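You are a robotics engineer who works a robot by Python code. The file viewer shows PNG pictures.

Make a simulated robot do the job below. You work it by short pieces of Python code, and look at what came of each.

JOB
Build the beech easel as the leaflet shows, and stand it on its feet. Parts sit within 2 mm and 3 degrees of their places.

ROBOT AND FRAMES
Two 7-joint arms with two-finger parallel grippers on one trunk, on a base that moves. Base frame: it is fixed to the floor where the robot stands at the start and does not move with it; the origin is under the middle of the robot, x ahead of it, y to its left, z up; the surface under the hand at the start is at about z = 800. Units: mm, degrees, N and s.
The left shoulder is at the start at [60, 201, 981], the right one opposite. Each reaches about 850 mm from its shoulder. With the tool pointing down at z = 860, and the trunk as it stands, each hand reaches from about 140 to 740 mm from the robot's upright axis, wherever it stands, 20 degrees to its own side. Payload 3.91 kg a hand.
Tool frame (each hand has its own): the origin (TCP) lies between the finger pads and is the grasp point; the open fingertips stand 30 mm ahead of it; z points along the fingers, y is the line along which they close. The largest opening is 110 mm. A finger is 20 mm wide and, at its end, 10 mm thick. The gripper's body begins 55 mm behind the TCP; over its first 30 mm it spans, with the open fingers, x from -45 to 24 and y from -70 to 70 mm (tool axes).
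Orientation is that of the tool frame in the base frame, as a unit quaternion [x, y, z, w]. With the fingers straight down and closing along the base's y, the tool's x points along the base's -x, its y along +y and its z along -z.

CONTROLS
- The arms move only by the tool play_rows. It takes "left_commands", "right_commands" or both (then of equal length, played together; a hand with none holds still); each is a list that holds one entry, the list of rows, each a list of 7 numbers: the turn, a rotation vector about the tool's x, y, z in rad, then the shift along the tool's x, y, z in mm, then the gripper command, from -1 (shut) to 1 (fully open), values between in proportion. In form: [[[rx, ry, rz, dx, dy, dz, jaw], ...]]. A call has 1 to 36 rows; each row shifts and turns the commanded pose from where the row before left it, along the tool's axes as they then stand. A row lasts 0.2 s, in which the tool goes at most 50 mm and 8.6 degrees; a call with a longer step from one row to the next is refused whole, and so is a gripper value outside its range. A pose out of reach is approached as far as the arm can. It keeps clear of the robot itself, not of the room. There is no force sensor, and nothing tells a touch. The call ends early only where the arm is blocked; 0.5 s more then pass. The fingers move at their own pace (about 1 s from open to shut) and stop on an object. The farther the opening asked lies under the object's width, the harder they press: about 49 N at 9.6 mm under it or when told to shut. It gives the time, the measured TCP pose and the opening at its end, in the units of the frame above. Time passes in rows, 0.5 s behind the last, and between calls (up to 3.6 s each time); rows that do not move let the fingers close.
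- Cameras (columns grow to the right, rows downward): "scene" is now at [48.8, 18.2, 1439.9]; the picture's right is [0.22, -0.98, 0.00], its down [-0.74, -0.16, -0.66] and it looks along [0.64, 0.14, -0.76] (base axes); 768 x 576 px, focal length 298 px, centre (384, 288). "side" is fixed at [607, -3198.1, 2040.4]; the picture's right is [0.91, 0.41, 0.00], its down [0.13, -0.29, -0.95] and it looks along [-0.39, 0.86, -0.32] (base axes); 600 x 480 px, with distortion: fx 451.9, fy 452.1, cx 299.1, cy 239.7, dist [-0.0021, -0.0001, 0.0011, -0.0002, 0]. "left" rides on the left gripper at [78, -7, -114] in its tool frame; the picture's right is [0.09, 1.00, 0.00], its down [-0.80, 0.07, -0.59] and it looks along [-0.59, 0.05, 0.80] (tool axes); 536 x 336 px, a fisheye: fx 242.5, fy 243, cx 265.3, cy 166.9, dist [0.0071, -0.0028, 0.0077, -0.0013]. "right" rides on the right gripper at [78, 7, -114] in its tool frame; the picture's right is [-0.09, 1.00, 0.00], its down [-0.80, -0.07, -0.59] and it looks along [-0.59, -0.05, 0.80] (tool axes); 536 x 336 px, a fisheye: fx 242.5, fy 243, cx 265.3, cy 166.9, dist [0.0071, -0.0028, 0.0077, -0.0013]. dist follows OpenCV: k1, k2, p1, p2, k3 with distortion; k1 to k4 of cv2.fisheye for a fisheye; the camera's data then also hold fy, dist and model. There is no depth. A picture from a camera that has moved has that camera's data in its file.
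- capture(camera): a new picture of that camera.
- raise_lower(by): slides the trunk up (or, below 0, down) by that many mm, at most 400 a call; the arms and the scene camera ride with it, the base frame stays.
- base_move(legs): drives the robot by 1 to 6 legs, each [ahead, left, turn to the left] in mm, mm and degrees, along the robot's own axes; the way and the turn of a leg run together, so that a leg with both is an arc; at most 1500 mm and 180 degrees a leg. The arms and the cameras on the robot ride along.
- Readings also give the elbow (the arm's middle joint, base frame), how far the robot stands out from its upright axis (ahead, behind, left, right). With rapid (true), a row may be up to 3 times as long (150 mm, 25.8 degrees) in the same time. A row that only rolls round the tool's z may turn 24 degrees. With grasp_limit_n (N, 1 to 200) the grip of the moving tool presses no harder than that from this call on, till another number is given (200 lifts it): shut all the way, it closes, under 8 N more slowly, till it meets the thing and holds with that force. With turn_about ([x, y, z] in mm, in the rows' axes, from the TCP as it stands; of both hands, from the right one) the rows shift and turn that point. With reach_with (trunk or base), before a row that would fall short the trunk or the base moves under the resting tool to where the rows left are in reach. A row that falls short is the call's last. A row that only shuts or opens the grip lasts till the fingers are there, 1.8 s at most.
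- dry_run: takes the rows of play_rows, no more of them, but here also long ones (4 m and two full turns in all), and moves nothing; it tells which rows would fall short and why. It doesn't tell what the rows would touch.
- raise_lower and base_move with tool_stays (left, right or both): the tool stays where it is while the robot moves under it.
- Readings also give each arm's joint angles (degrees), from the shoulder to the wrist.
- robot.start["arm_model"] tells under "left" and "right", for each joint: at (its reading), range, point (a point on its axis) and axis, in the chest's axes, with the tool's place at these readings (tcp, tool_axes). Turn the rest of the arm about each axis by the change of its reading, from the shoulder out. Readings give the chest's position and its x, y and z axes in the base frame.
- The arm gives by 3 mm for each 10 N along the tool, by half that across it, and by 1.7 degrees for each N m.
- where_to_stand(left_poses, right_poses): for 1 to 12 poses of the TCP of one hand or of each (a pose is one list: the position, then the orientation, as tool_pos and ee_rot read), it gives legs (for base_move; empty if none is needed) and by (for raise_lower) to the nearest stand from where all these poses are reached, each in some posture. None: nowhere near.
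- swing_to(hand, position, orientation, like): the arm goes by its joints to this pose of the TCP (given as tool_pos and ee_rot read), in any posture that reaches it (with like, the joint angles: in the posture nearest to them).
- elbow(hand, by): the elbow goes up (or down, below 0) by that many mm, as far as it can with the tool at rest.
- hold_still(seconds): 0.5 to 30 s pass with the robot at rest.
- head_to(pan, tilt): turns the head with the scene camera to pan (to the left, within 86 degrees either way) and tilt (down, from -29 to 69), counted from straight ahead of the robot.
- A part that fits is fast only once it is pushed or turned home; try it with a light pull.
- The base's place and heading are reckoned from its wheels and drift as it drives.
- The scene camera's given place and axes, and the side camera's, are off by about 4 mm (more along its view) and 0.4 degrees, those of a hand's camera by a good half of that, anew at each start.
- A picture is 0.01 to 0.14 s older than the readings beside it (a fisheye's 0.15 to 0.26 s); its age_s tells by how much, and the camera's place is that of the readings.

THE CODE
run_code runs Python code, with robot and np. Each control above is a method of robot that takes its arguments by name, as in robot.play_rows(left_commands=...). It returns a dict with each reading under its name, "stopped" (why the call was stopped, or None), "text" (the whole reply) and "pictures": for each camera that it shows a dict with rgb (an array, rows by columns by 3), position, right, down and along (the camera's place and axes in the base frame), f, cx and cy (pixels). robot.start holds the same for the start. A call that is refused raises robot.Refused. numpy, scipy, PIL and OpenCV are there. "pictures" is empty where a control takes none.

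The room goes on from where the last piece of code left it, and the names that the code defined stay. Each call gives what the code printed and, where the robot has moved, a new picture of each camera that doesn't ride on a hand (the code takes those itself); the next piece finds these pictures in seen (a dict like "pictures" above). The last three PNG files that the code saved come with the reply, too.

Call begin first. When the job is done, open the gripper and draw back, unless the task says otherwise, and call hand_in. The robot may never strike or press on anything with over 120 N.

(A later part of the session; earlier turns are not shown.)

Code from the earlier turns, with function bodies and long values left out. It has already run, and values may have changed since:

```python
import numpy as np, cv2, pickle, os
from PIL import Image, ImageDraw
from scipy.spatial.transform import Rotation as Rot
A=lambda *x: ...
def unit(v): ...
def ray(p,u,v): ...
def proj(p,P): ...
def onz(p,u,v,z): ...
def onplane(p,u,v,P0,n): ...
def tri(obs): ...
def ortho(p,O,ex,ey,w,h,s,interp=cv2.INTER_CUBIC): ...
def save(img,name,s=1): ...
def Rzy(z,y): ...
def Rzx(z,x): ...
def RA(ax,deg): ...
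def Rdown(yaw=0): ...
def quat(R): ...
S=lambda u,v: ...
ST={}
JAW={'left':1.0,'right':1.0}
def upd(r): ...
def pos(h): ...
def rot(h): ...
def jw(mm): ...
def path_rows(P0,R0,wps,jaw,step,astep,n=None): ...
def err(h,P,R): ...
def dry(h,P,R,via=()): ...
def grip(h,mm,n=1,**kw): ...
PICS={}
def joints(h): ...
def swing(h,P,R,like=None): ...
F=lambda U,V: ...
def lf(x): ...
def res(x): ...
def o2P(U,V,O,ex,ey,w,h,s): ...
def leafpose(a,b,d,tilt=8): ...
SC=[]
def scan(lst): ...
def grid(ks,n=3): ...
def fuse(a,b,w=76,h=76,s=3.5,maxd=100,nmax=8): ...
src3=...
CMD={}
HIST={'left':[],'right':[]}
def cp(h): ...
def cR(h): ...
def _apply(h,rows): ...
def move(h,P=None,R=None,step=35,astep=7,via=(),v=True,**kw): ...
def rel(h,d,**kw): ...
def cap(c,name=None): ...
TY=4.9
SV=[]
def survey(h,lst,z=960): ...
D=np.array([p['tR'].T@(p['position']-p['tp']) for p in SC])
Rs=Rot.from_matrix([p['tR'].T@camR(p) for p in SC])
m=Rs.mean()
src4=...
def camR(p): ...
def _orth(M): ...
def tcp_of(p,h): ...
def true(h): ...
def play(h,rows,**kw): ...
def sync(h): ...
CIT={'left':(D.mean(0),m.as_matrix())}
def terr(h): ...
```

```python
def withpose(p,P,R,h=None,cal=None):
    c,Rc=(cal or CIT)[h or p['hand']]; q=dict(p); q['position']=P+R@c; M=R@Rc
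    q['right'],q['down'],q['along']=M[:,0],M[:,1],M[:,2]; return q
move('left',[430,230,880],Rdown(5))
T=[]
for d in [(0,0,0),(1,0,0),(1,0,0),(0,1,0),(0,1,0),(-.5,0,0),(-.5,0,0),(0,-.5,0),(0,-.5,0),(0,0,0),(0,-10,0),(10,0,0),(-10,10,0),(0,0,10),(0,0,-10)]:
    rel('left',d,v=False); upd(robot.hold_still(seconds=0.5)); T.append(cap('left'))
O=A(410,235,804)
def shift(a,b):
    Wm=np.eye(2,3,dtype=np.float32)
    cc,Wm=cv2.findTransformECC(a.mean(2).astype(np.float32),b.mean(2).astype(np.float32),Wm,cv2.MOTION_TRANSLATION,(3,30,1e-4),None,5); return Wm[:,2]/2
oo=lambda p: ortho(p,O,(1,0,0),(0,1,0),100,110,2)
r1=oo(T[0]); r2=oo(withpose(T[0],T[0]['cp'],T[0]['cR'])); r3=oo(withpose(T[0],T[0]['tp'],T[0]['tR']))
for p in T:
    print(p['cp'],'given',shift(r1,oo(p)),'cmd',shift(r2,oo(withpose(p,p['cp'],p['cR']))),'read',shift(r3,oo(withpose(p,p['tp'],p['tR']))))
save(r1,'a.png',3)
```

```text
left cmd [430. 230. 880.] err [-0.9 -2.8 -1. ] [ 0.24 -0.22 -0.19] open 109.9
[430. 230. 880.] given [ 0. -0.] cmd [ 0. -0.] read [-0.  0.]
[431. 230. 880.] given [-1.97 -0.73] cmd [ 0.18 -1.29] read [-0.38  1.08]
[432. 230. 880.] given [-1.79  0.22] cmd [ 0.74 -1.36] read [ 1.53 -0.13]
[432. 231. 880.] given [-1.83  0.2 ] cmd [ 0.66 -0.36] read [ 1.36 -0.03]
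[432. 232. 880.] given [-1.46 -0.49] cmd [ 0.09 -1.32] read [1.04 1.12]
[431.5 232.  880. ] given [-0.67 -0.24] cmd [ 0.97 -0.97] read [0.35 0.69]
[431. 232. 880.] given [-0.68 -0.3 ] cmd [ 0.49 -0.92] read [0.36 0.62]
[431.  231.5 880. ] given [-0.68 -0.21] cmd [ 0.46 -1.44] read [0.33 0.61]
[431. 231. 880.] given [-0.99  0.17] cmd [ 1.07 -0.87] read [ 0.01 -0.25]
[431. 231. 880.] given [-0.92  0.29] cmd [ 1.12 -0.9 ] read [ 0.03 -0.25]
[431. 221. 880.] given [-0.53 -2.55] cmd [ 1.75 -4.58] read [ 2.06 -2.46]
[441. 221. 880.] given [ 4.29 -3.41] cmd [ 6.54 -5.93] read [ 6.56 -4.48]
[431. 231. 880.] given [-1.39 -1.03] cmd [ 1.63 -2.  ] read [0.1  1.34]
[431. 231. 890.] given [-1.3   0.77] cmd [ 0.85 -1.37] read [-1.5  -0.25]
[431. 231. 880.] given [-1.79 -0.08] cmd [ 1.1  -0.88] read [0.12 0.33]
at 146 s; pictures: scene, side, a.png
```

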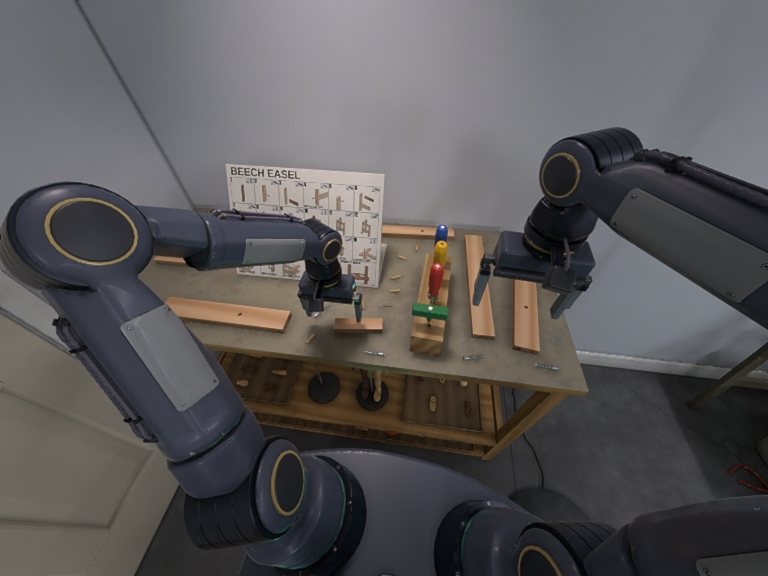

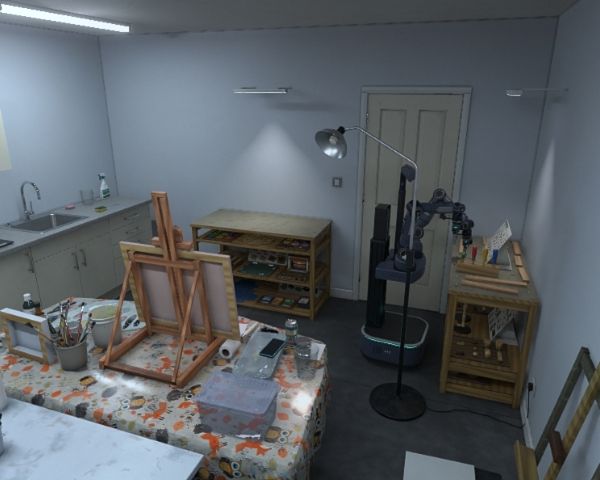

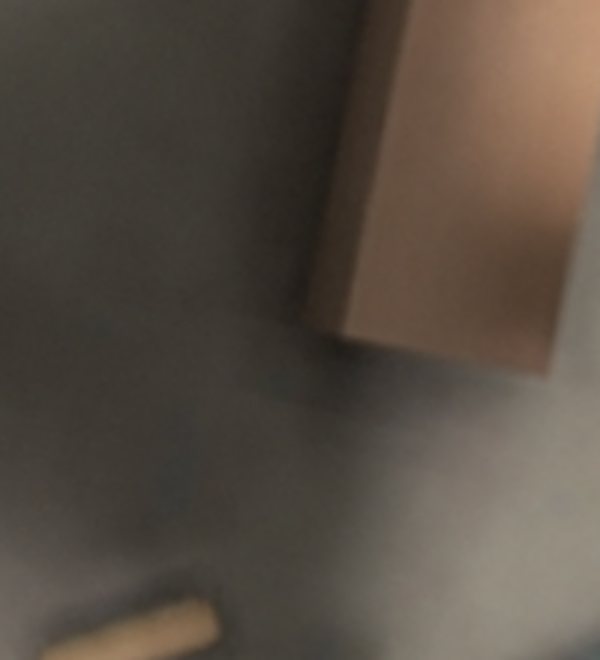

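```python
def hp(a):
    g=np.log(a.astype(np.float32)[...,0]+10); return cv2.GaussianBlur(g,(0,0),1.5)-cv2.GaussianBlur(g,(0,0),5)
def shift(a,b):
    Wm=np.eye(2,3,dtype=np.float32)
    cc,Wm=cv2.findTransformECC(hp(a),hp(b),Wm,cv2.MOTION_TRANSLATION,(3,50,1e-5),None,3); return Wm[:,2]/2
O=A(434,225,818)
oo=lambda p: ortho(p,O,(1,0,0),(0,1,0),60,50,2)
r1=oo(T[0]); r2=oo(withpose(T[0],T[0]['cp'],T[0]['cR'])); r3=oo(withpose(T[0],T[0]['tp'],T[0]['tR']))
out=[]
for p in T:
    out.append(np.r_[shift(r1,oo(p)),shift(r2,oo(withpose(p,p['cp'],p['cR']))),shift(r3,oo(withpose(p,p['tp'],p['tR'])))]); print(p['cp'],out[-1],p['j'])
print(np.std(out,0))
```

```text
[430. 230. 880.] [-0. -0. -0. -0.  0.  0.] [ 17.9  24.8  24.7 108.  -37.   57.   32.4]
[431. 230. 880.] [-1.87 -0.84  0.25 -1.41 -0.32  0.83] [ 18.   24.8  24.7 107.8 -36.9  57.1  32.1]
[432. 230. 880.] [-1.82  0.11  0.67 -1.48  1.38 -0.29] [ 18.   25.   24.6 107.7 -37.   57.   32.1]
[432. 231. 880.] [-1.82  0.09  0.63 -0.51  1.24 -0.2 ] [ 18.   25.   24.6 107.7 -37.   57.   32.1]
[432. 232. 880.] [-1.43 -1.01  0.12 -1.77  1.03  0.61] [ 18.2  24.9  24.5 107.5 -36.9  57.1  31.7]
[431.5 232.  880. ] [-0.67 -0.63  0.96 -1.5   0.34  0.17] [ 18.2  24.8  24.5 107.8 -37.   56.9  31.8]
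[431. 232. 880.] [-0.69 -0.71  0.45 -1.45  0.32  0.1 ] [ 18.2  24.8  24.5 107.8 -37.   56.9  31.8]
[431.  231.5 880. ] [-0.68 -0.61  0.46 -1.97  0.33  0.09] [ 18.2  24.8  24.5 107.8 -37.   56.9  31.8]
[431. 231. 880.] [-0.82 -0.12  1.21 -1.29  0.14 -0.63] [ 18.1  24.7  24.5 108.  -36.9  56.9  32. ]
[431. 231. 880.] [-0.81 -0.03  1.23 -1.32  0.15 -0.66] [ 18.1  24.7  24.5 108.  -36.9  56.9  32. ]
[431. 221. 880.] [-1.36 -0.1   0.87 -1.67  1.11 -0.17] [ 16.7  25.2  24.6 108.1 -37.1  56.9  33.7]
[441. 221. 880.] [-0.22  0.1   1.75 -2.01  1.2  -0.71] [ 16.4  26.5  24.4 106.1 -37.3  57.7  33.3]
[431. 231. 880.] [-1.2  -1.48  1.83 -2.75  0.26  0.63] [ 18.1  24.6  24.2 108.1 -36.8  56.7  31.7]
[431. 231. 890.] [-0.45  0.11  1.71 -2.15 -0.64 -0.84] [ 17.9  23.6  24.7 107.5 -35.8  58.2  31.1]
[431. 231. 880.] [-1.55 -0.48  1.31 -1.25  0.3  -0.07] [ 17.7  24.5  24.1 108.  -36.6  56.8  31.8]
[0.58 0.47 0.58 0.63 0.58 0.49]
at 146 s; pictures: none, as the robot has not moved
```

```python
move('left',[400,400,1000],Rdown(5))
n0=len(SV)
survey('right',[(450,-150,5),(470,-260,5)],z=980)
survey('right',[(580,-200,5),(660,-180,5)],z=980)
for i,p in enumerate(SV[n0:][-3:]): save(p['rgb'][:200][::-1,::-1],f'{"abc"[i]}.png',2.8)
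```

```text
left cmd [ 400.  400. 1000.] err [ 0.3 -1.6 -0.6] [ 0.12 -0.22 -0.19] open 109.9
right cmd [ 450. -150.  980.] err [-0.5 -1.1 -2.4] [-0.    0.11  0.04] open 109.9
   cam in tool [  77.4     6.02 -113.65] [  77.77    4.9  -111.4 ] [ -5.5  22.4  14.5  94.9 -25.6  72.2  24.1]
right cmd [ 470. -260.  980.] err [-2.6 -0.1 -3.5] [ 0.22  0.12 -0.07] open 109.9
   cam in tool [  75.91    6.1  -115.04] [  78.29    5.85 -111.7 ] [  6.   20.   10.3  90.5 -24.5  72.8   6.7]
right cmd [ 580. -200.  980.] err [ 1.  -0.6 -3.2] [-0.01  0.23 -0.07] open 109.9
   cam in tool [  78.55    6.96 -113.49] [  77.14    6.35 -110.6 ] [ -1.2  40.7  12.2  62.3 -27.8  82.7  10.7]
right cmd [ 660. -180.  980.] err [ 0.8 -0.6 -1.4] [-0.    0.11  0.04] open 109.9
   cam in tool [  76.19    6.01 -113.35] [  75.23    5.28 -112.1 ] [ -6.   60.7  10.6  26.3 -29.1  96.9   3.9]
at 152 s; pictures: scene, side, a.png, b.png, c.png
```

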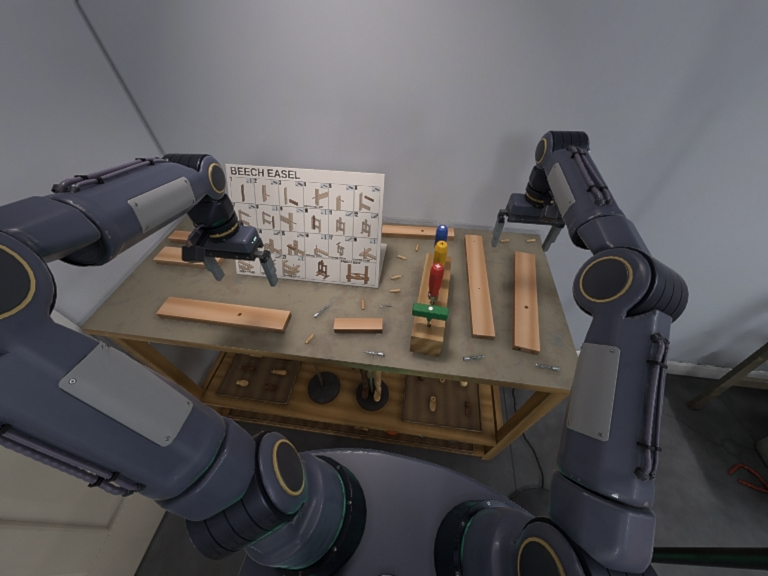

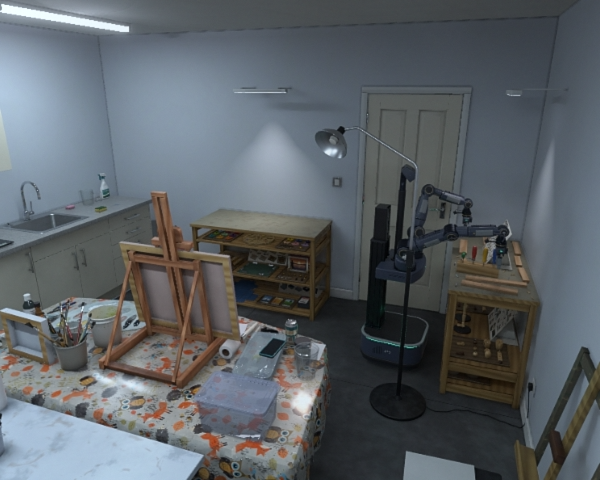

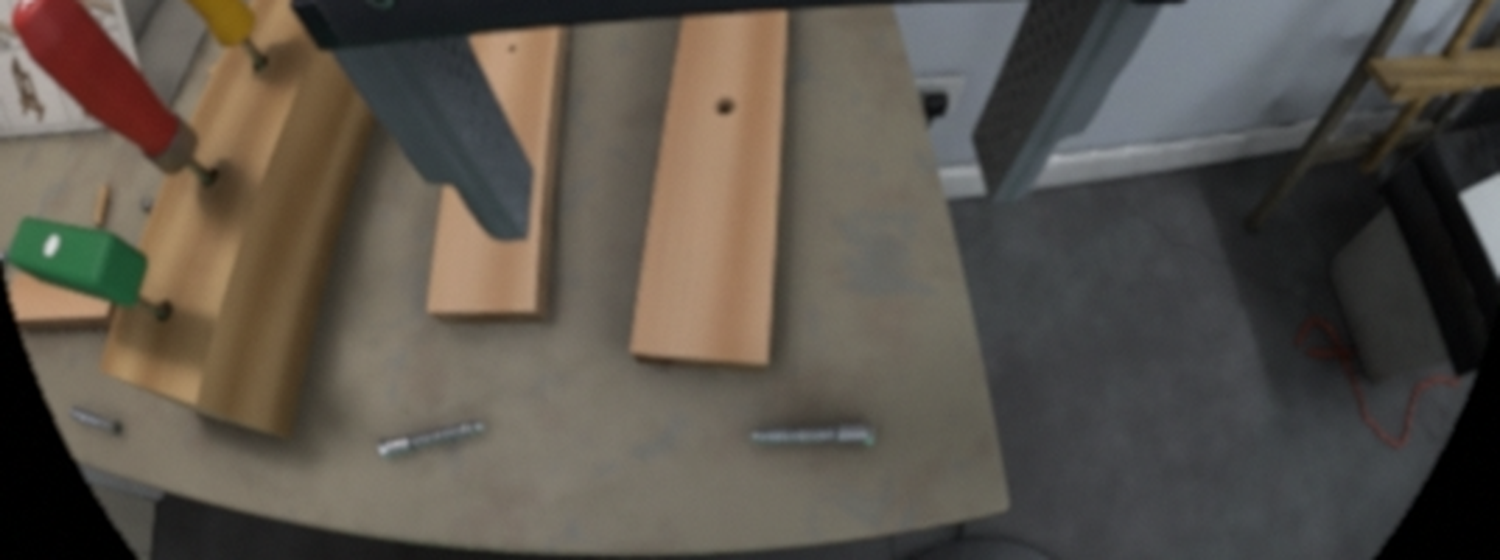

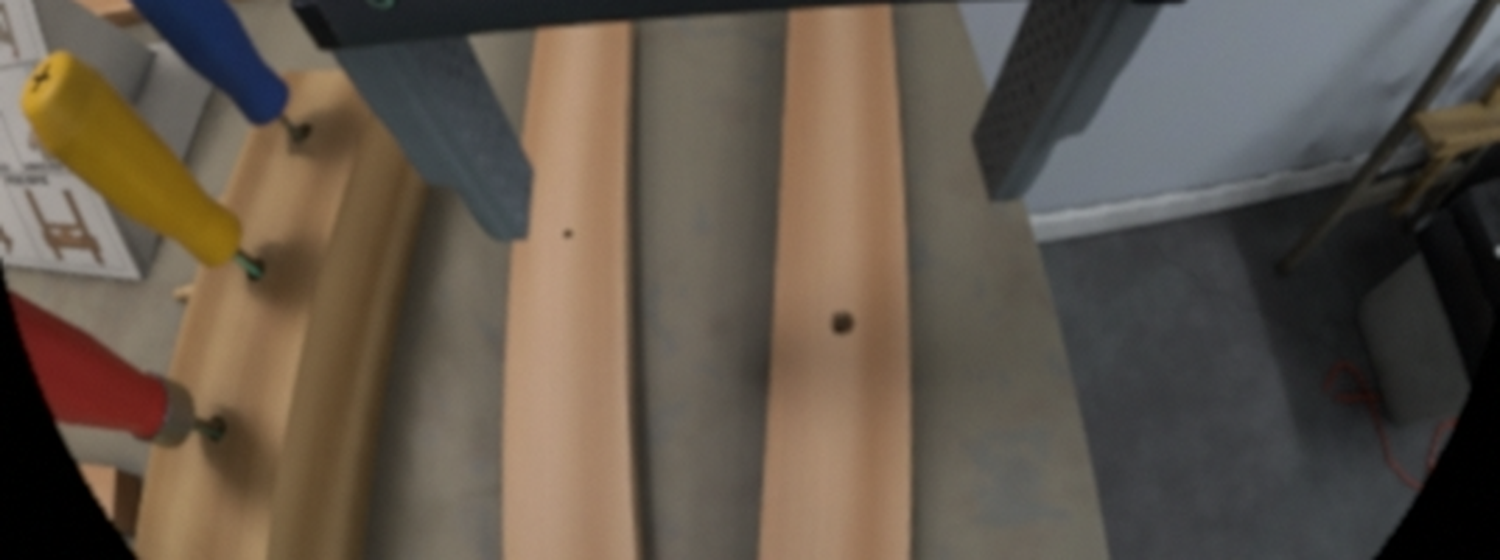

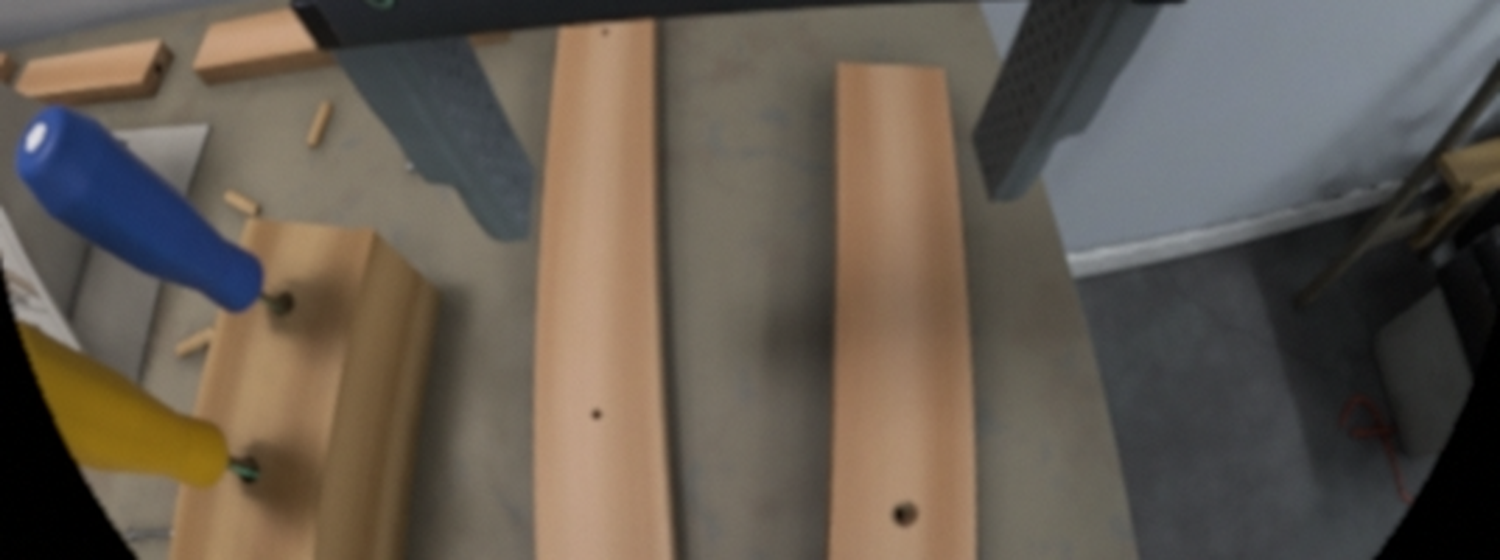

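```python
Dr=np.array([p['tR'].T@(p['position']-p['tp']) for p in SV[n0:]])
CIT['right']=(Dr.mean(0),Rot.from_matrix([p['tR'].T@camR(p) for p in SV[n0:]]).mean().as_matrix()); sync('right'); print(CIT)
def Rt(yaw,tilt): # fingers lean ahead by tilt
    return RA([0,0,1],yaw)@RA([0,1,0],-tilt)@Rdown(0)
n1=len(SV)
move('right',[760,-170,1000],Rt(5,35)); SV.append(cap('right'))
move('right',[740,-150,1080],Rt(5,35)); move('right',[760,30,1080],Rt(25,35)); SV.append(cap('right'))
move('right',[500,-150,1100],Rt(5,10))
move('left',[450,450,1180],Rt(5,20)); move('left',[760,400,1170],Rt(5,35)); SV.append(cap('left'))
for i,p in enumerate(SV[n1:][-3:]): save(p['rgb'][:200][::-1,::-1],f'{"abc"[i]}.png',2.8)
```

```text
{'left': (array([  78.03,   -5.67, -114.08]), array([[ 0.09, -0.8 , -0.59],
       [ 1.  ,  0.07,  0.05],
       [ 0.  , -0.59,  0.8 ]])), 'right': (array([  77.01,    6.27, -113.88]), array([[-0.09, -0.8 , -0.59],
       [ 1.  , -0.07, -0.05],
       [-0.  , -0.59,  0.8 ]]))}
right cmd [ 760. -170. 1000.] err [-1.3  1.2  0.8] [ 0.13 -0.3  -0.04] open 109.9
right cmd [ 740. -150. 1080.] err [-2.1 -0.1  2.2] [ 0.13 -0.3  -0.04] open 109.9
STOPPED None ['right hand out of reach, approached as far as the arm can: row 5 (row 5: joint 4 at its end (1 is at the shoulder); short by 31.0 mm and 3.0 degrees)']
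right cmd [ 760.   30. 1080.] err [ -7.5 -60.3   1. ] [ 0.35 -0.55 -6.59] open 109.9
right cmd [ 500. -150. 1100.] err [-3.1 -1.2  0.4] [-0.08  0.   -0.17] open 109.9
left cmd [ 450.  450. 1180.] err [ 0.9  0.5 -2.1] [ 0.2  -0.05 -0.19] open 109.9
STOPPED None ['left hand out of reach, approached as far as the arm can: row 7 (row 7: joint 4 at its end (1 is at the shoulder); short by 32.0 mm and 1.0 degrees)']
left cmd [ 760.  400. 1170.] err [-99.7  12.1   3.2] [-0.16  4.58 -0.17] open 109.9
at 162 s; pictures: scene, side, a.png, b.png, c.png
```

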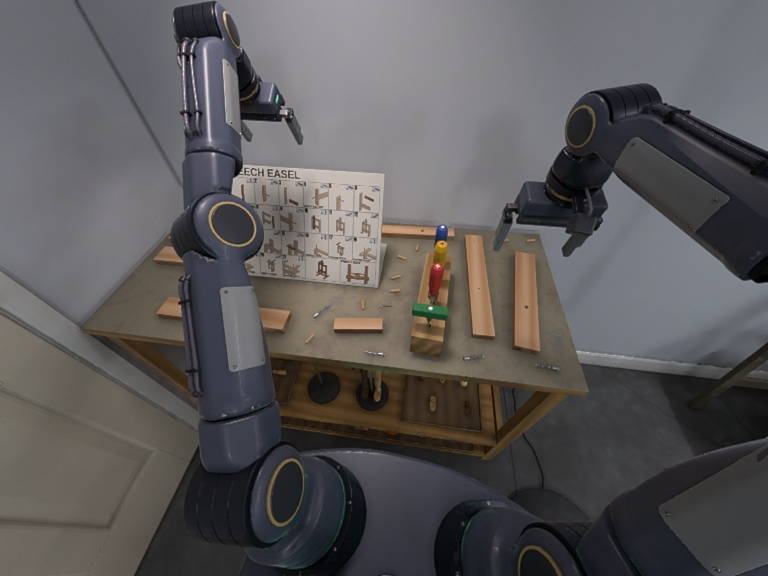

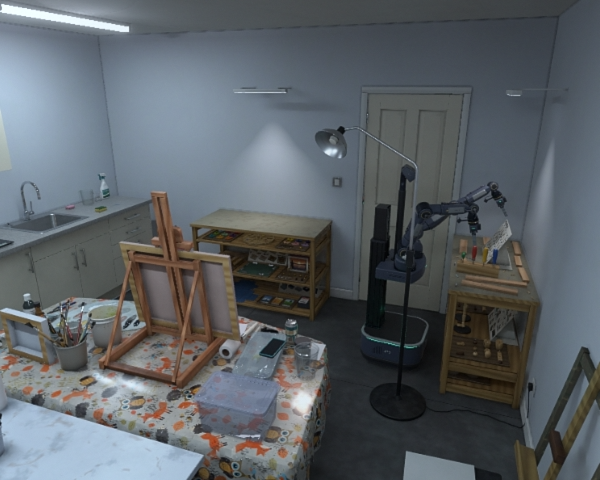

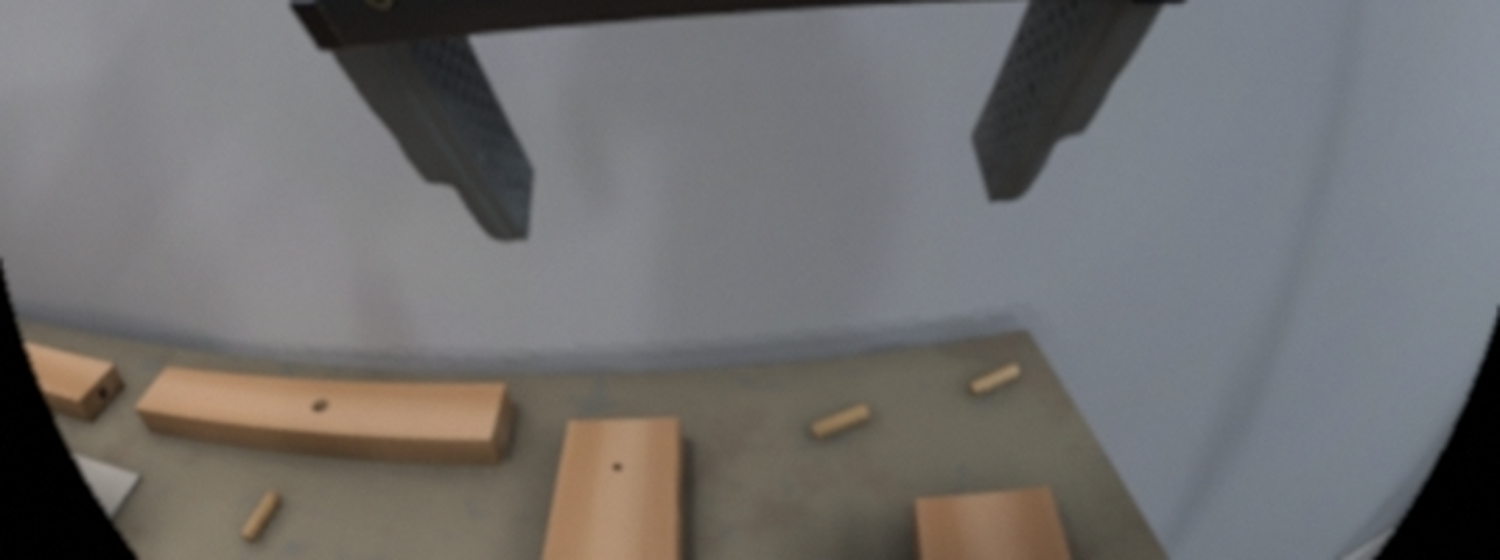

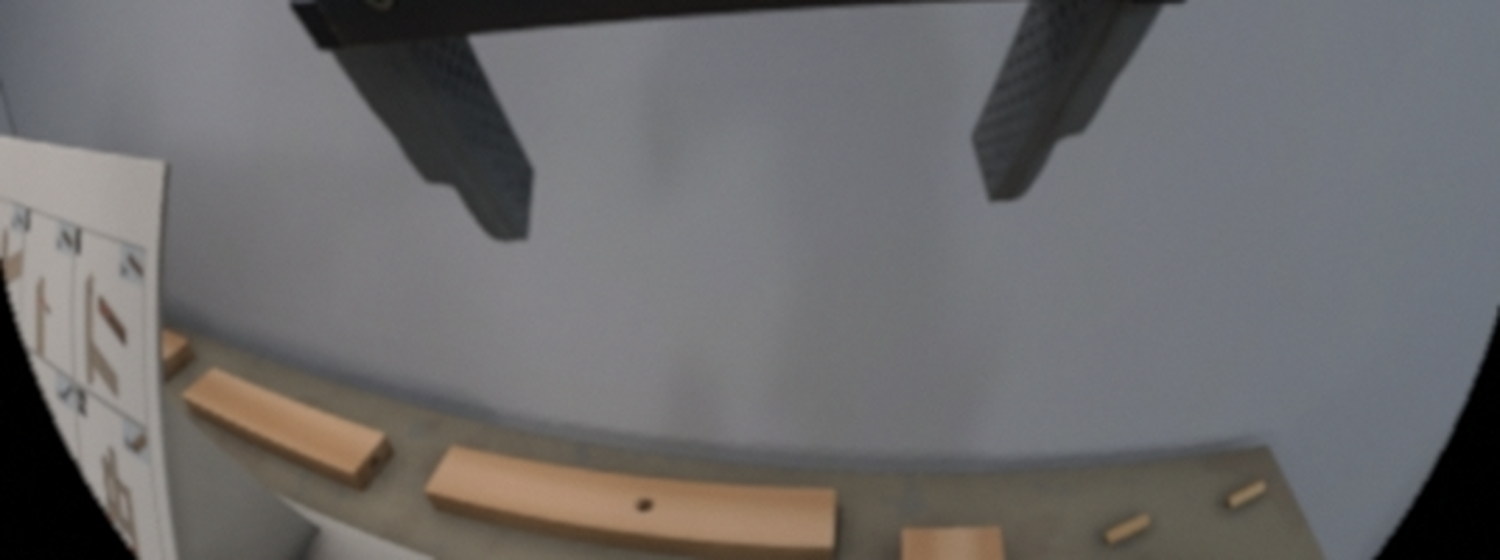

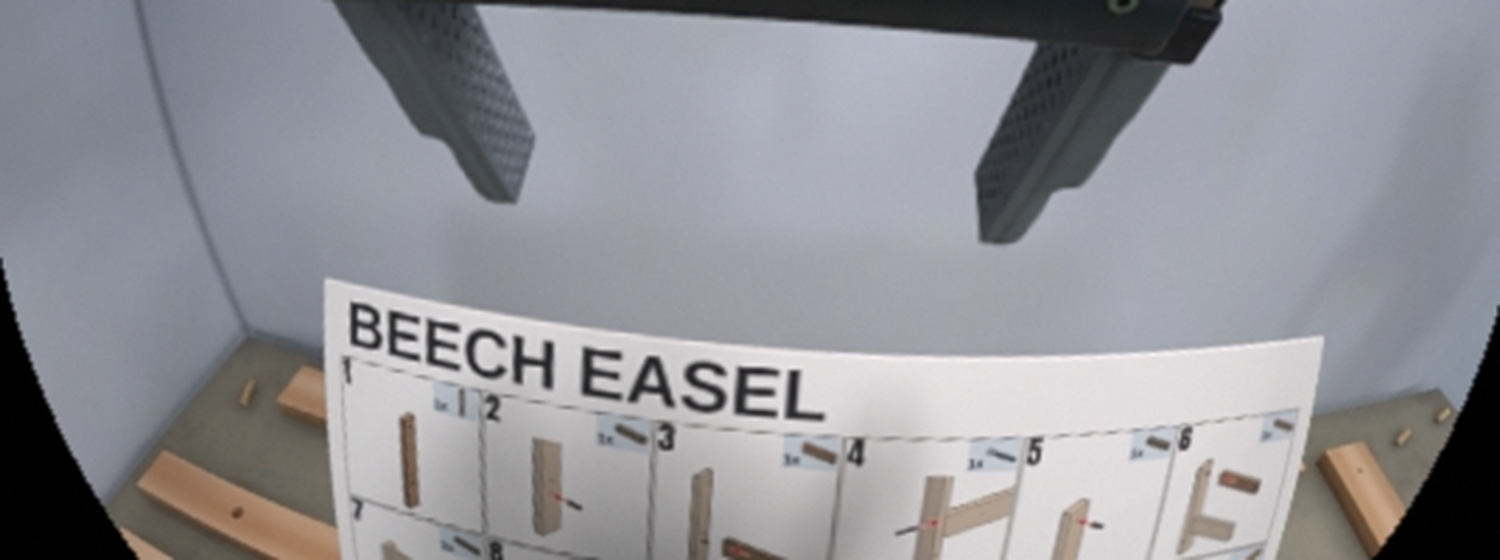

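```python
move('left',[450,450,1150],Rt(5,10)); move('left',[220,430,1050],Rt(5,0))
move('right',[220,-330,1050],Rt(5,0))
print(ST['text'])
ps2=cap('scene','s1')
ex=RA([0,0,1],TY)@A(1,0,0); ey=RA([0,0,1],TY)@A(0,1,0)
def topview(p,c,w,h,s,z=818,gridmm=50):
    """map with base x up, base y left, with grid labels in base coords"""
    im=ortho(p,A(c[0],c[1],z),(0,-1,0),(-1,0,0),w,h,s)
    im=Image.fromarray(im); d=ImageDraw.Draw(im)
    if gridmm:
        for y in np.arange(np.ceil((c[1]-w/2)/gridmm)*gridmm,c[1]+w/2,gridmm):
            U=(c[1]-y+w/2)*s; d.line([U,0,U,8],fill=(0,255,255)); d.text((U+2,8),str(int(y)),fill=(0,255,255))
            for x in np.arange(np.ceil((c[0]-h/2)/gridmm)*gridmm,c[0]+h/2,gridmm):
                V=(c[0]-x+h/2)*s; d.line([U-2,V,U+2,V],fill=(0,255,255)); d.line([U,V-2,U,V+2],fill=(0,255,255))
        for x in np.arange(np.ceil((c[0]-h/2)/gridmm)*gridmm,c[0]+h/2,gridmm):
            V=(c[0]-x+h/2)*s; d.text((2,V-5),str(int(x)),fill=(0,255,255))
    return np.array(im)
save(topview(ps2,(600,250),1400,800,1.15,z=809),'a.png')
upd(robot.head_to(pan=0,tilt=69)); save(cap('scene')['rgb'],'b.png',1.3)
upd(robot.head_to(pan=-75,tilt=55)); save(cap('scene')['rgb'],'c.png',1.3)
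upd(robot.head_to(pan=12,tilt=49))
```

```text
left cmd [ 450.  450. 1150.] err [-1.4  0.1 -1.6] [-0.13  0.    0.4 ] open 109.9
left cmd [ 220.  430. 1050.] err [-1.5 -1.5 -1.6] [-0.    0.11  0.04] open 109.9
right cmd [ 220. -330. 1050.] err [-4.9 -0.7  1.9] [-0.23  0.1  -0.07] open 109.9
time_s: 169.5
left_tool_pos: [216.8, 429.2, 1047.7]
left_ee_rot: [-0.044, 0.999, 0.0, -0.001]
left_opening: 109.9
left_joint angles: [48.3, -19.8, 7.1, 106.6, -12.8, 80.0, -35.5]
left_elbow: [-16.4, 228.9, 1312.0]
right_tool_pos: [215.1, -330.7, 1051.9]
right_ee_rot: [-0.043, 0.999, -0.002, -0.001]
right_opening: 109.9
right_joint angles: [0.6, -27.4, -4.9, 116.6, -22.5, 89.0, -10.0]
right_elbow: [-94.7, -302.6, 1266.0]
right joints allow a turn about the tool's z of: [270.0, -200.0]
trunk travel left (down, up): [-425.0, 165.0]
robot x, y, heading: [1.5, -1.7, 0.2]
stands out: [287.0, 287.0, 500.0, 401.0]
chest position: [0.6, -0.0, 980.4]
chest axes: [[1.0, 0.0, -0.0002], [0.0, 1.0, 0.0], [0.0002, 0.0, 1.0]]
head pan, tilt: [12.5, 49.0]
at 175 s; pictures: scene, side, a.png, b.png, c.png
```

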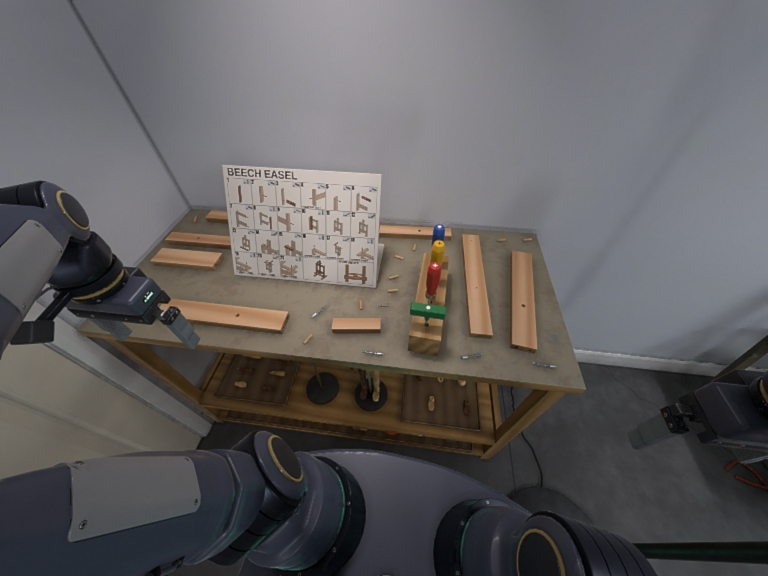

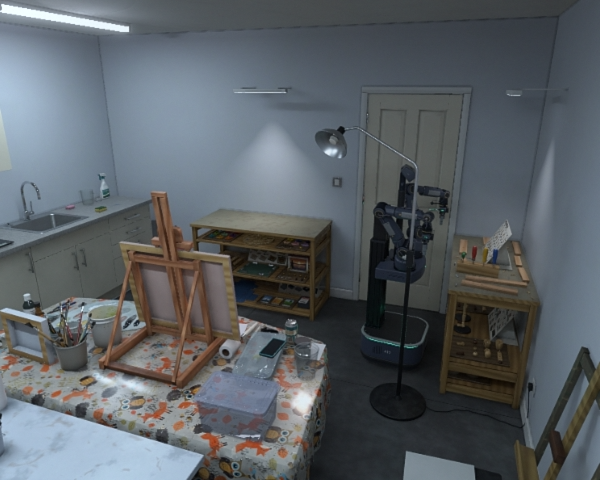

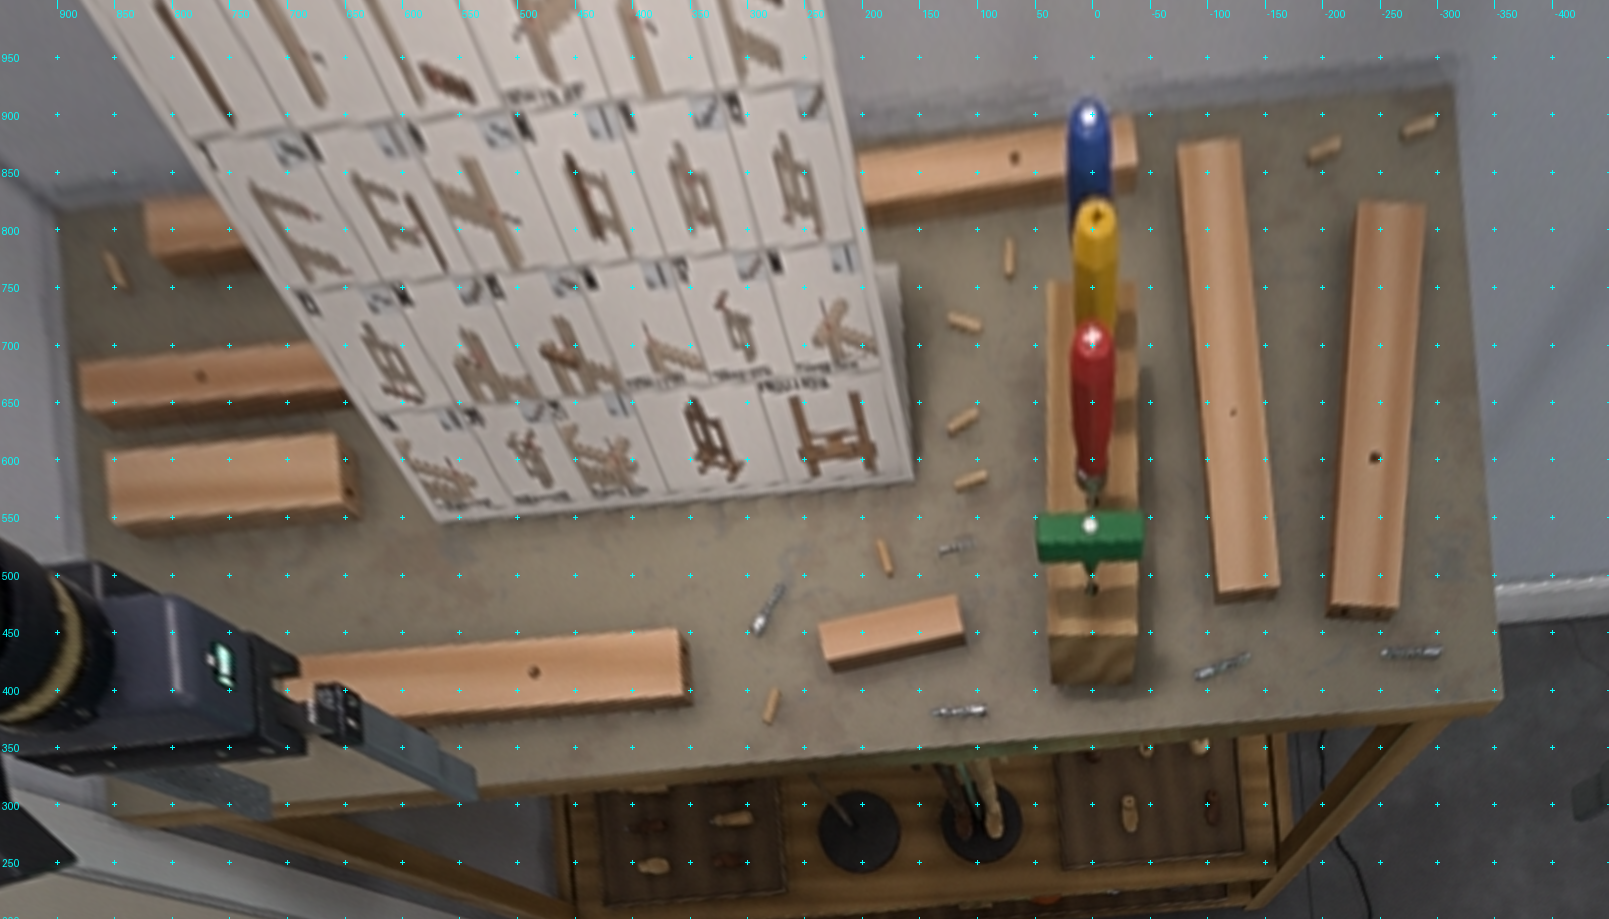

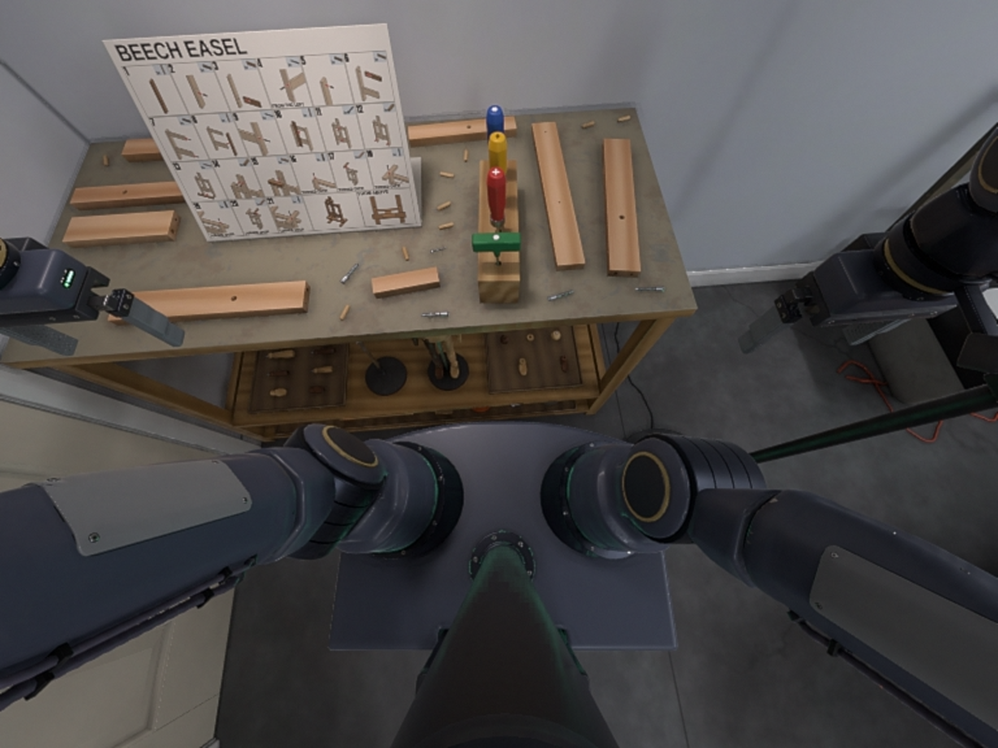

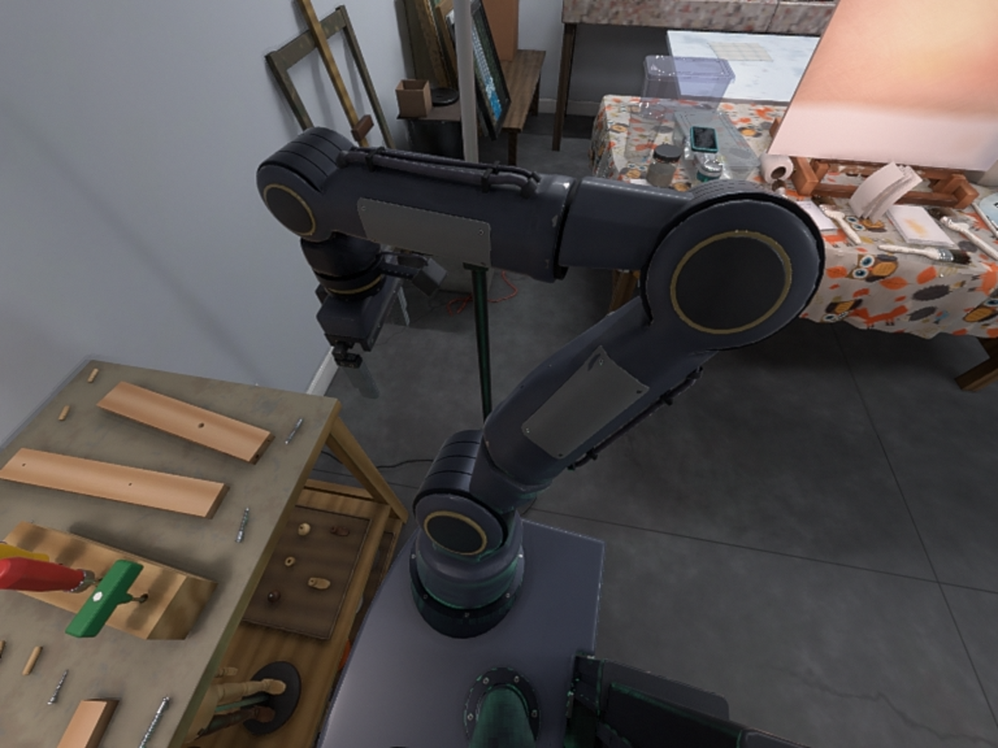

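```python
src5=r'''
from scipy.optimize import least_squares
from scipy import ndimage as ndi
def avgpose(p):
    h=p['hand']; P1,R1=tcp_of(p,h)
    Ps=[P1,p['tp']]; Rs=[R1,p['tR']]
    return np.mean(Ps,0),Rot.from_matrix(Rs).mean().as_matrix()
def withpose(p,P,R,h=None,cal=None):
    c,Rc=(cal or CAL)[h or p['hand']]; q=dict(p); q['position']=P+R@c; M=R@Rc
    q['right'],q['down'],q['along']=M[:,0],M[:,1],M[:,2]; q['P']=P; q['R']=R; return q
def gray(p):
    if 'lg' not in p: p['lg']=np.log(p['rgb'].astype(np.float32)@np.float32([.55,.35,.10])+12)
    return p['lg']
def samp(p,X,img=None):
    uv=proj(p,X); g=gray(p) if img is None else img
    return ndi.map_coordinates(g,[uv[...,1],uv[...,0]],order=1,mode='nearest')
def basis(n):
    n=unit(n); a=np.cross(n,[0,1,0]) if abs(n[1])<0.9 else np.cross(n,[1,0,0]); a=unit(a); return a,np.cross(n,a)
def find_hole(p,C,r,n=(0,0,1),search=5,sign=1):
    a,b=basis(n); C=A(C); th=np.linspace(0,2*np.pi,32,endpoint=False); dirs=np.cos(th)[:,None]*a+np.sin(th)[:,None]*b
    g=np.arange(-search,search+.01,0.5); G=(g[:,None,None]*a+g[None,:,None]*b).reshape(-1,3)
    w=max(0.8,r*0.22)
    d=sign*(samp(p,C+G[:,None]+dirs*(r+w))-samp(p,C+G[:,None]+dirs*(r-w)))
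    sc=np.sign(d)*np.sqrt(np.abs(d)); i=sc.mean(1).argmax(); C=C+G[i]; q=sc.mean(1)[i]; rr=r
    for it in range(2):
        t=np.arange(-1.5,1.51,0.15)+rr
        pr=sign*(samp(p,C+dirs[:,None]*(t[None,:,None]+.5))-samp(p,C+dirs[:,None]*(t[None,:,None]-.5)))
        ww=np.maximum(pr-0.6*pr.max(1,keepdims=True),0)+1e-9; e=(ww*t).sum(1)/ww.sum(1); wt=np.sqrt(np.clip(pr.max(1),0,0.25))
        M=np.c_[np.cos(th),np.sin(th),np.ones(32)]; w2=wt.copy()
        for k in range(3):
            x=np.linalg.lstsq(M*w2[:,None],e*w2,rcond=None)[0]; w2=wt/np.sqrt(1+((e-M@x)/.3)**2)
        C=C+x[0]*a+x[1]*b; rr=float(np.clip(x[2],r*0.6,r*1.4))
    return C,rr,q
def mark(im,pts,col=(0,255,0),k=4):
    im=Image.fromarray(np.ascontiguousarray(im)); d=ImageDraw.Draw(im)
    for u,v in pts: d.line([u-k,v,u+k,v],fill=col); d.line([u,v-k,u,v+k],fill=col)
    return np.array(im)
def tile(ims,n):
    H=max(i.shape[0] for i in ims); W=max(i.shape[1] for i in ims)
    out=np.zeros((H*((len(ims)+n-1)//n),W*min(n,len(ims)),3),np.uint8)
    for k,i in enumerate(ims): out[k//n*H:k//n*H+i.shape[0],k%n*W:k%n*W+i.shape[1]]=i
    return out
def Rt(yaw,tilt,side=0):
    return RA([0,0,1],yaw)@RA([0,1,0],-tilt)@RA([1,0,0],side)@Rdown(0)
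def reach(h,P,R,via=()):
    rows=path_rows(cp(h),cR(h),list(via)+[(P,R)],JAW[h],100,15)
    t=robot.dry_run(**{h+'_commands':[rows]})['text']
    return t.startswith('every row is in reach'),t
def still(s=0.5): return upd(robot.hold_still(seconds=s))
'''
open('h5.py','w').write(src5); exec(src5)
CAL=dict(CIT)
HA=A(415,485,820)
CL=[]
move('left',[400,480,960],Rt(5,0))
views=[(0,0,0,(10,0,80)),(0,0,0,(40,20,150)),(0,30,0,(10,-10,80)),(0,-25,0,(20,10,90)),(45,0,0,(20,10,75)),(45,0,20,(30,-20,110)),(90,0,0,(10,0,80)),(90,25,0,(30,20,110)),(130,0,0,(20,-10,80)),(130,-25,0,(0,0,110)),(80,-25,0,(20,0,85)),(20,0,-25,(20,0,110)),(-45,0,0,(10,0,80)),(-45,30,0,(20,20,100)),(-90,0,0,(20,-15,75)),(-90,-25,0,(20,15,100)),(-130,0,0,(10,0,80)),(-130,20,0,(30,0,130)),(-60,0,20,(20,0,110))]
for yaw,t_,s_,pt in views:
    R=Rt(yaw,t_,s_); P=HA-R@A(pt)
    ok,tx=reach('left',P,R)
    if not ok: print('skip',yaw,t_,s_,tx[:100]); continue
    r=move('left',P,R,v=False,astep=8)
    if r['stopped']: break
    still(); p=cap('left'); CL.append(p); print(yaw,t_,s_,err('left',P,R),joints('left'))
move('left',[350,450,1000],Rt(0,0))
ims=[]
for p in CL:
    C,rr,q=find_hole(p,HA,5,search=8); p['hole']=proj(p,C); print(C,round(rr,2),round(q,2))
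    ims.append(mark(ortho(p,C,(0,-1,0),(-1,0,0),30,30,6),[(90,90)]))
save(tile(ims,7),'a.png')
```

```text
left cmd [400. 480. 960.] err [-3.6  1.2 -0.5] [-0.13  0.34  0.04] open 109.9
0 0 0 (array([-1.7,  1.1, -0.4]), array([ 0.  , -0.11,  0.11])) [ 43.4  23.2  16.1  85.5 -26.5  64.2 -18.8]
0 0 0 (array([-1. ,  1.6,  0. ]), array([ 0.  , -0.11,  0.11])) [ 36.9  22.2  17.4  76.1 -25.9  76.3 -16.1]
0 30 0 (array([-1.76,  0.9 , -0.18]), array([-0.03,  0.2 ,  0.11])) [ 68.    9.7  22.2 109.   12.1  28.3 -61.4]
0 -25 0 (array([-1.86,  0.  , -0.62]), array([-0.09, -0.04,  0.14])) [ 27.6  44.5   6.7  56.  -31.3  96.8 -16.5]
45 0 0 (array([-1.61,  1.33, -2.1 ]), array([-0.09,  0.21,  0.03])) [ 34.7  25.3   3.8  82.6 -21.1  63.1  21.8]
45 0 20 (array([ 0.07, -0.7 , -1.51]), array([0.02, 0.17, 0.18])) [ 21.3  30.2  -1.6  74.  -36.7  79.4  33.2]
90 0 0 (array([-2.9,  0.9, -2. ]), array([-0.24,  0.08,  0.  ])) [ 29.5  22.2  -5.6  85.9 -16.2  61.5  62. ]
90 25 0 (array([-0.5 ,  0.8 , -1.17]), array([0.08, 0.24, 0.05])) [ 10.4  18.9  -9.4  96.  -47.6  58.6  94.6]
130 0 0 (array([-2.88,  1.41, -1.9 ]), array([ 0.1 , -0.05, -0.16])) [ 26.3  19.5 -11.5  90.  -14.1  59.3  99.2]
130 -25 0 (array([-2.52,  0.59, -1.89]), array([ 0.31,  0.25, -0.03])) [45.4 19.5 -6.4 83.5 15.  67.4 71.4]
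80 -25 0 (array([-3.89,  0.47, -1.88]), array([-0.01,  0.01, -0.06])) [44.7 39.2  1.1 56.1 -0.2 91.  36.9]
20 0 -25 (array([-2.49,  1.18, -1.39]), array([0.19, 0.36, 0.1 ])) [ 55.7  30.1  14.9  66.8   0.7  80.4 -24.5]
-45 0 0 (array([-3.17, -1.13, -1.3 ]), array([ 0.11, -0.04,  0.08])) [ 45.5  22.4  19.6  87.8 -28.2  63.6 -61.8]
-45 30 0 (array([-2.85, -0.47, -0.7 ]), array([-0.13,  0.09,  0.17])) [ 76.1  17.5  31.2  92.2   8.7  60.3 -99.1]
-90 0 0 (array([-1.6,  0.2, -1.1]), array([-0.16,  0.16,  0.32])) [  49.9   24.8   28.5   88.   -33.1   64.9 -101.2]
-90 -25 0 (array([-2.1 ,  0.29, -1.18]), array([-0.09,  0.06,  0.1 ])) [ 34.1  17.3  22.6 108.7 -61.   61.3 -68.5]
-130 0 0 (array([-0.07, -0.34, -2.9 ]), array([0.  , 0.  , 0.16])) [  56.3   22.9   32.5   89.9  -33.4   64.8 -143.6]
-130 20 0 (array([-1.36,  1.14, -2.22]), array([-0.27,  0.23,  0.26])) [  51.    35.    32.3   60.1  -26.8   99.3 -151.7]
-60 0 20 (array([-0.62,  1.83, -1.47]), array([-0.18,  0.05,  0.18])) [ 50.5   5.7  22.3 110.9 -31.4  37.  -71.2]
left cmd [ 350.  450. 1000.] err [-1.1  0.6 -0.5] [0.23 0.   0.11] open 109.9
[410.53 490.02 820.  ] 4.98 0.12
[411.23 490.55 820.  ] 4.45 0.08
[409.77 476.04 820.  ] 5.11 0.09
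[407.97 480.3  820.  ] 5.55 0.25
[419.92 491.22 820.  ] 4.71 0.1
[413.58 479.3  820.  ] 5.72 0.1
[410.36 492.51 820.  ] 5.03 0.06
[409.48 486.93 820.  ] 5.22 0.07
[411.31 489.92 820.  ] 5.03 0.09
[411.14 488.58 820.  ] 5.39 0.07
[409.17 490.49 820.  ] 5.23 0.08
[415.51 493.74 820.  ] 5.43 0.13
[418.34 481.69 820.  ] 5.51 0.14
[411.71 477.35 820.  ] 5.25 0.09
[403.39 483.04 820.  ] 4.41 0.2
[404.03 484.91 820.  ] 4.6 0.29
[403.9  481.37 820.  ] 4.26 0.27
[405.22 481.65 820.  ] 4.06 0.58
[412.09 476.98 820.  ] 4.93 0.04
at 218 s; pictures: scene, side, a.png
```

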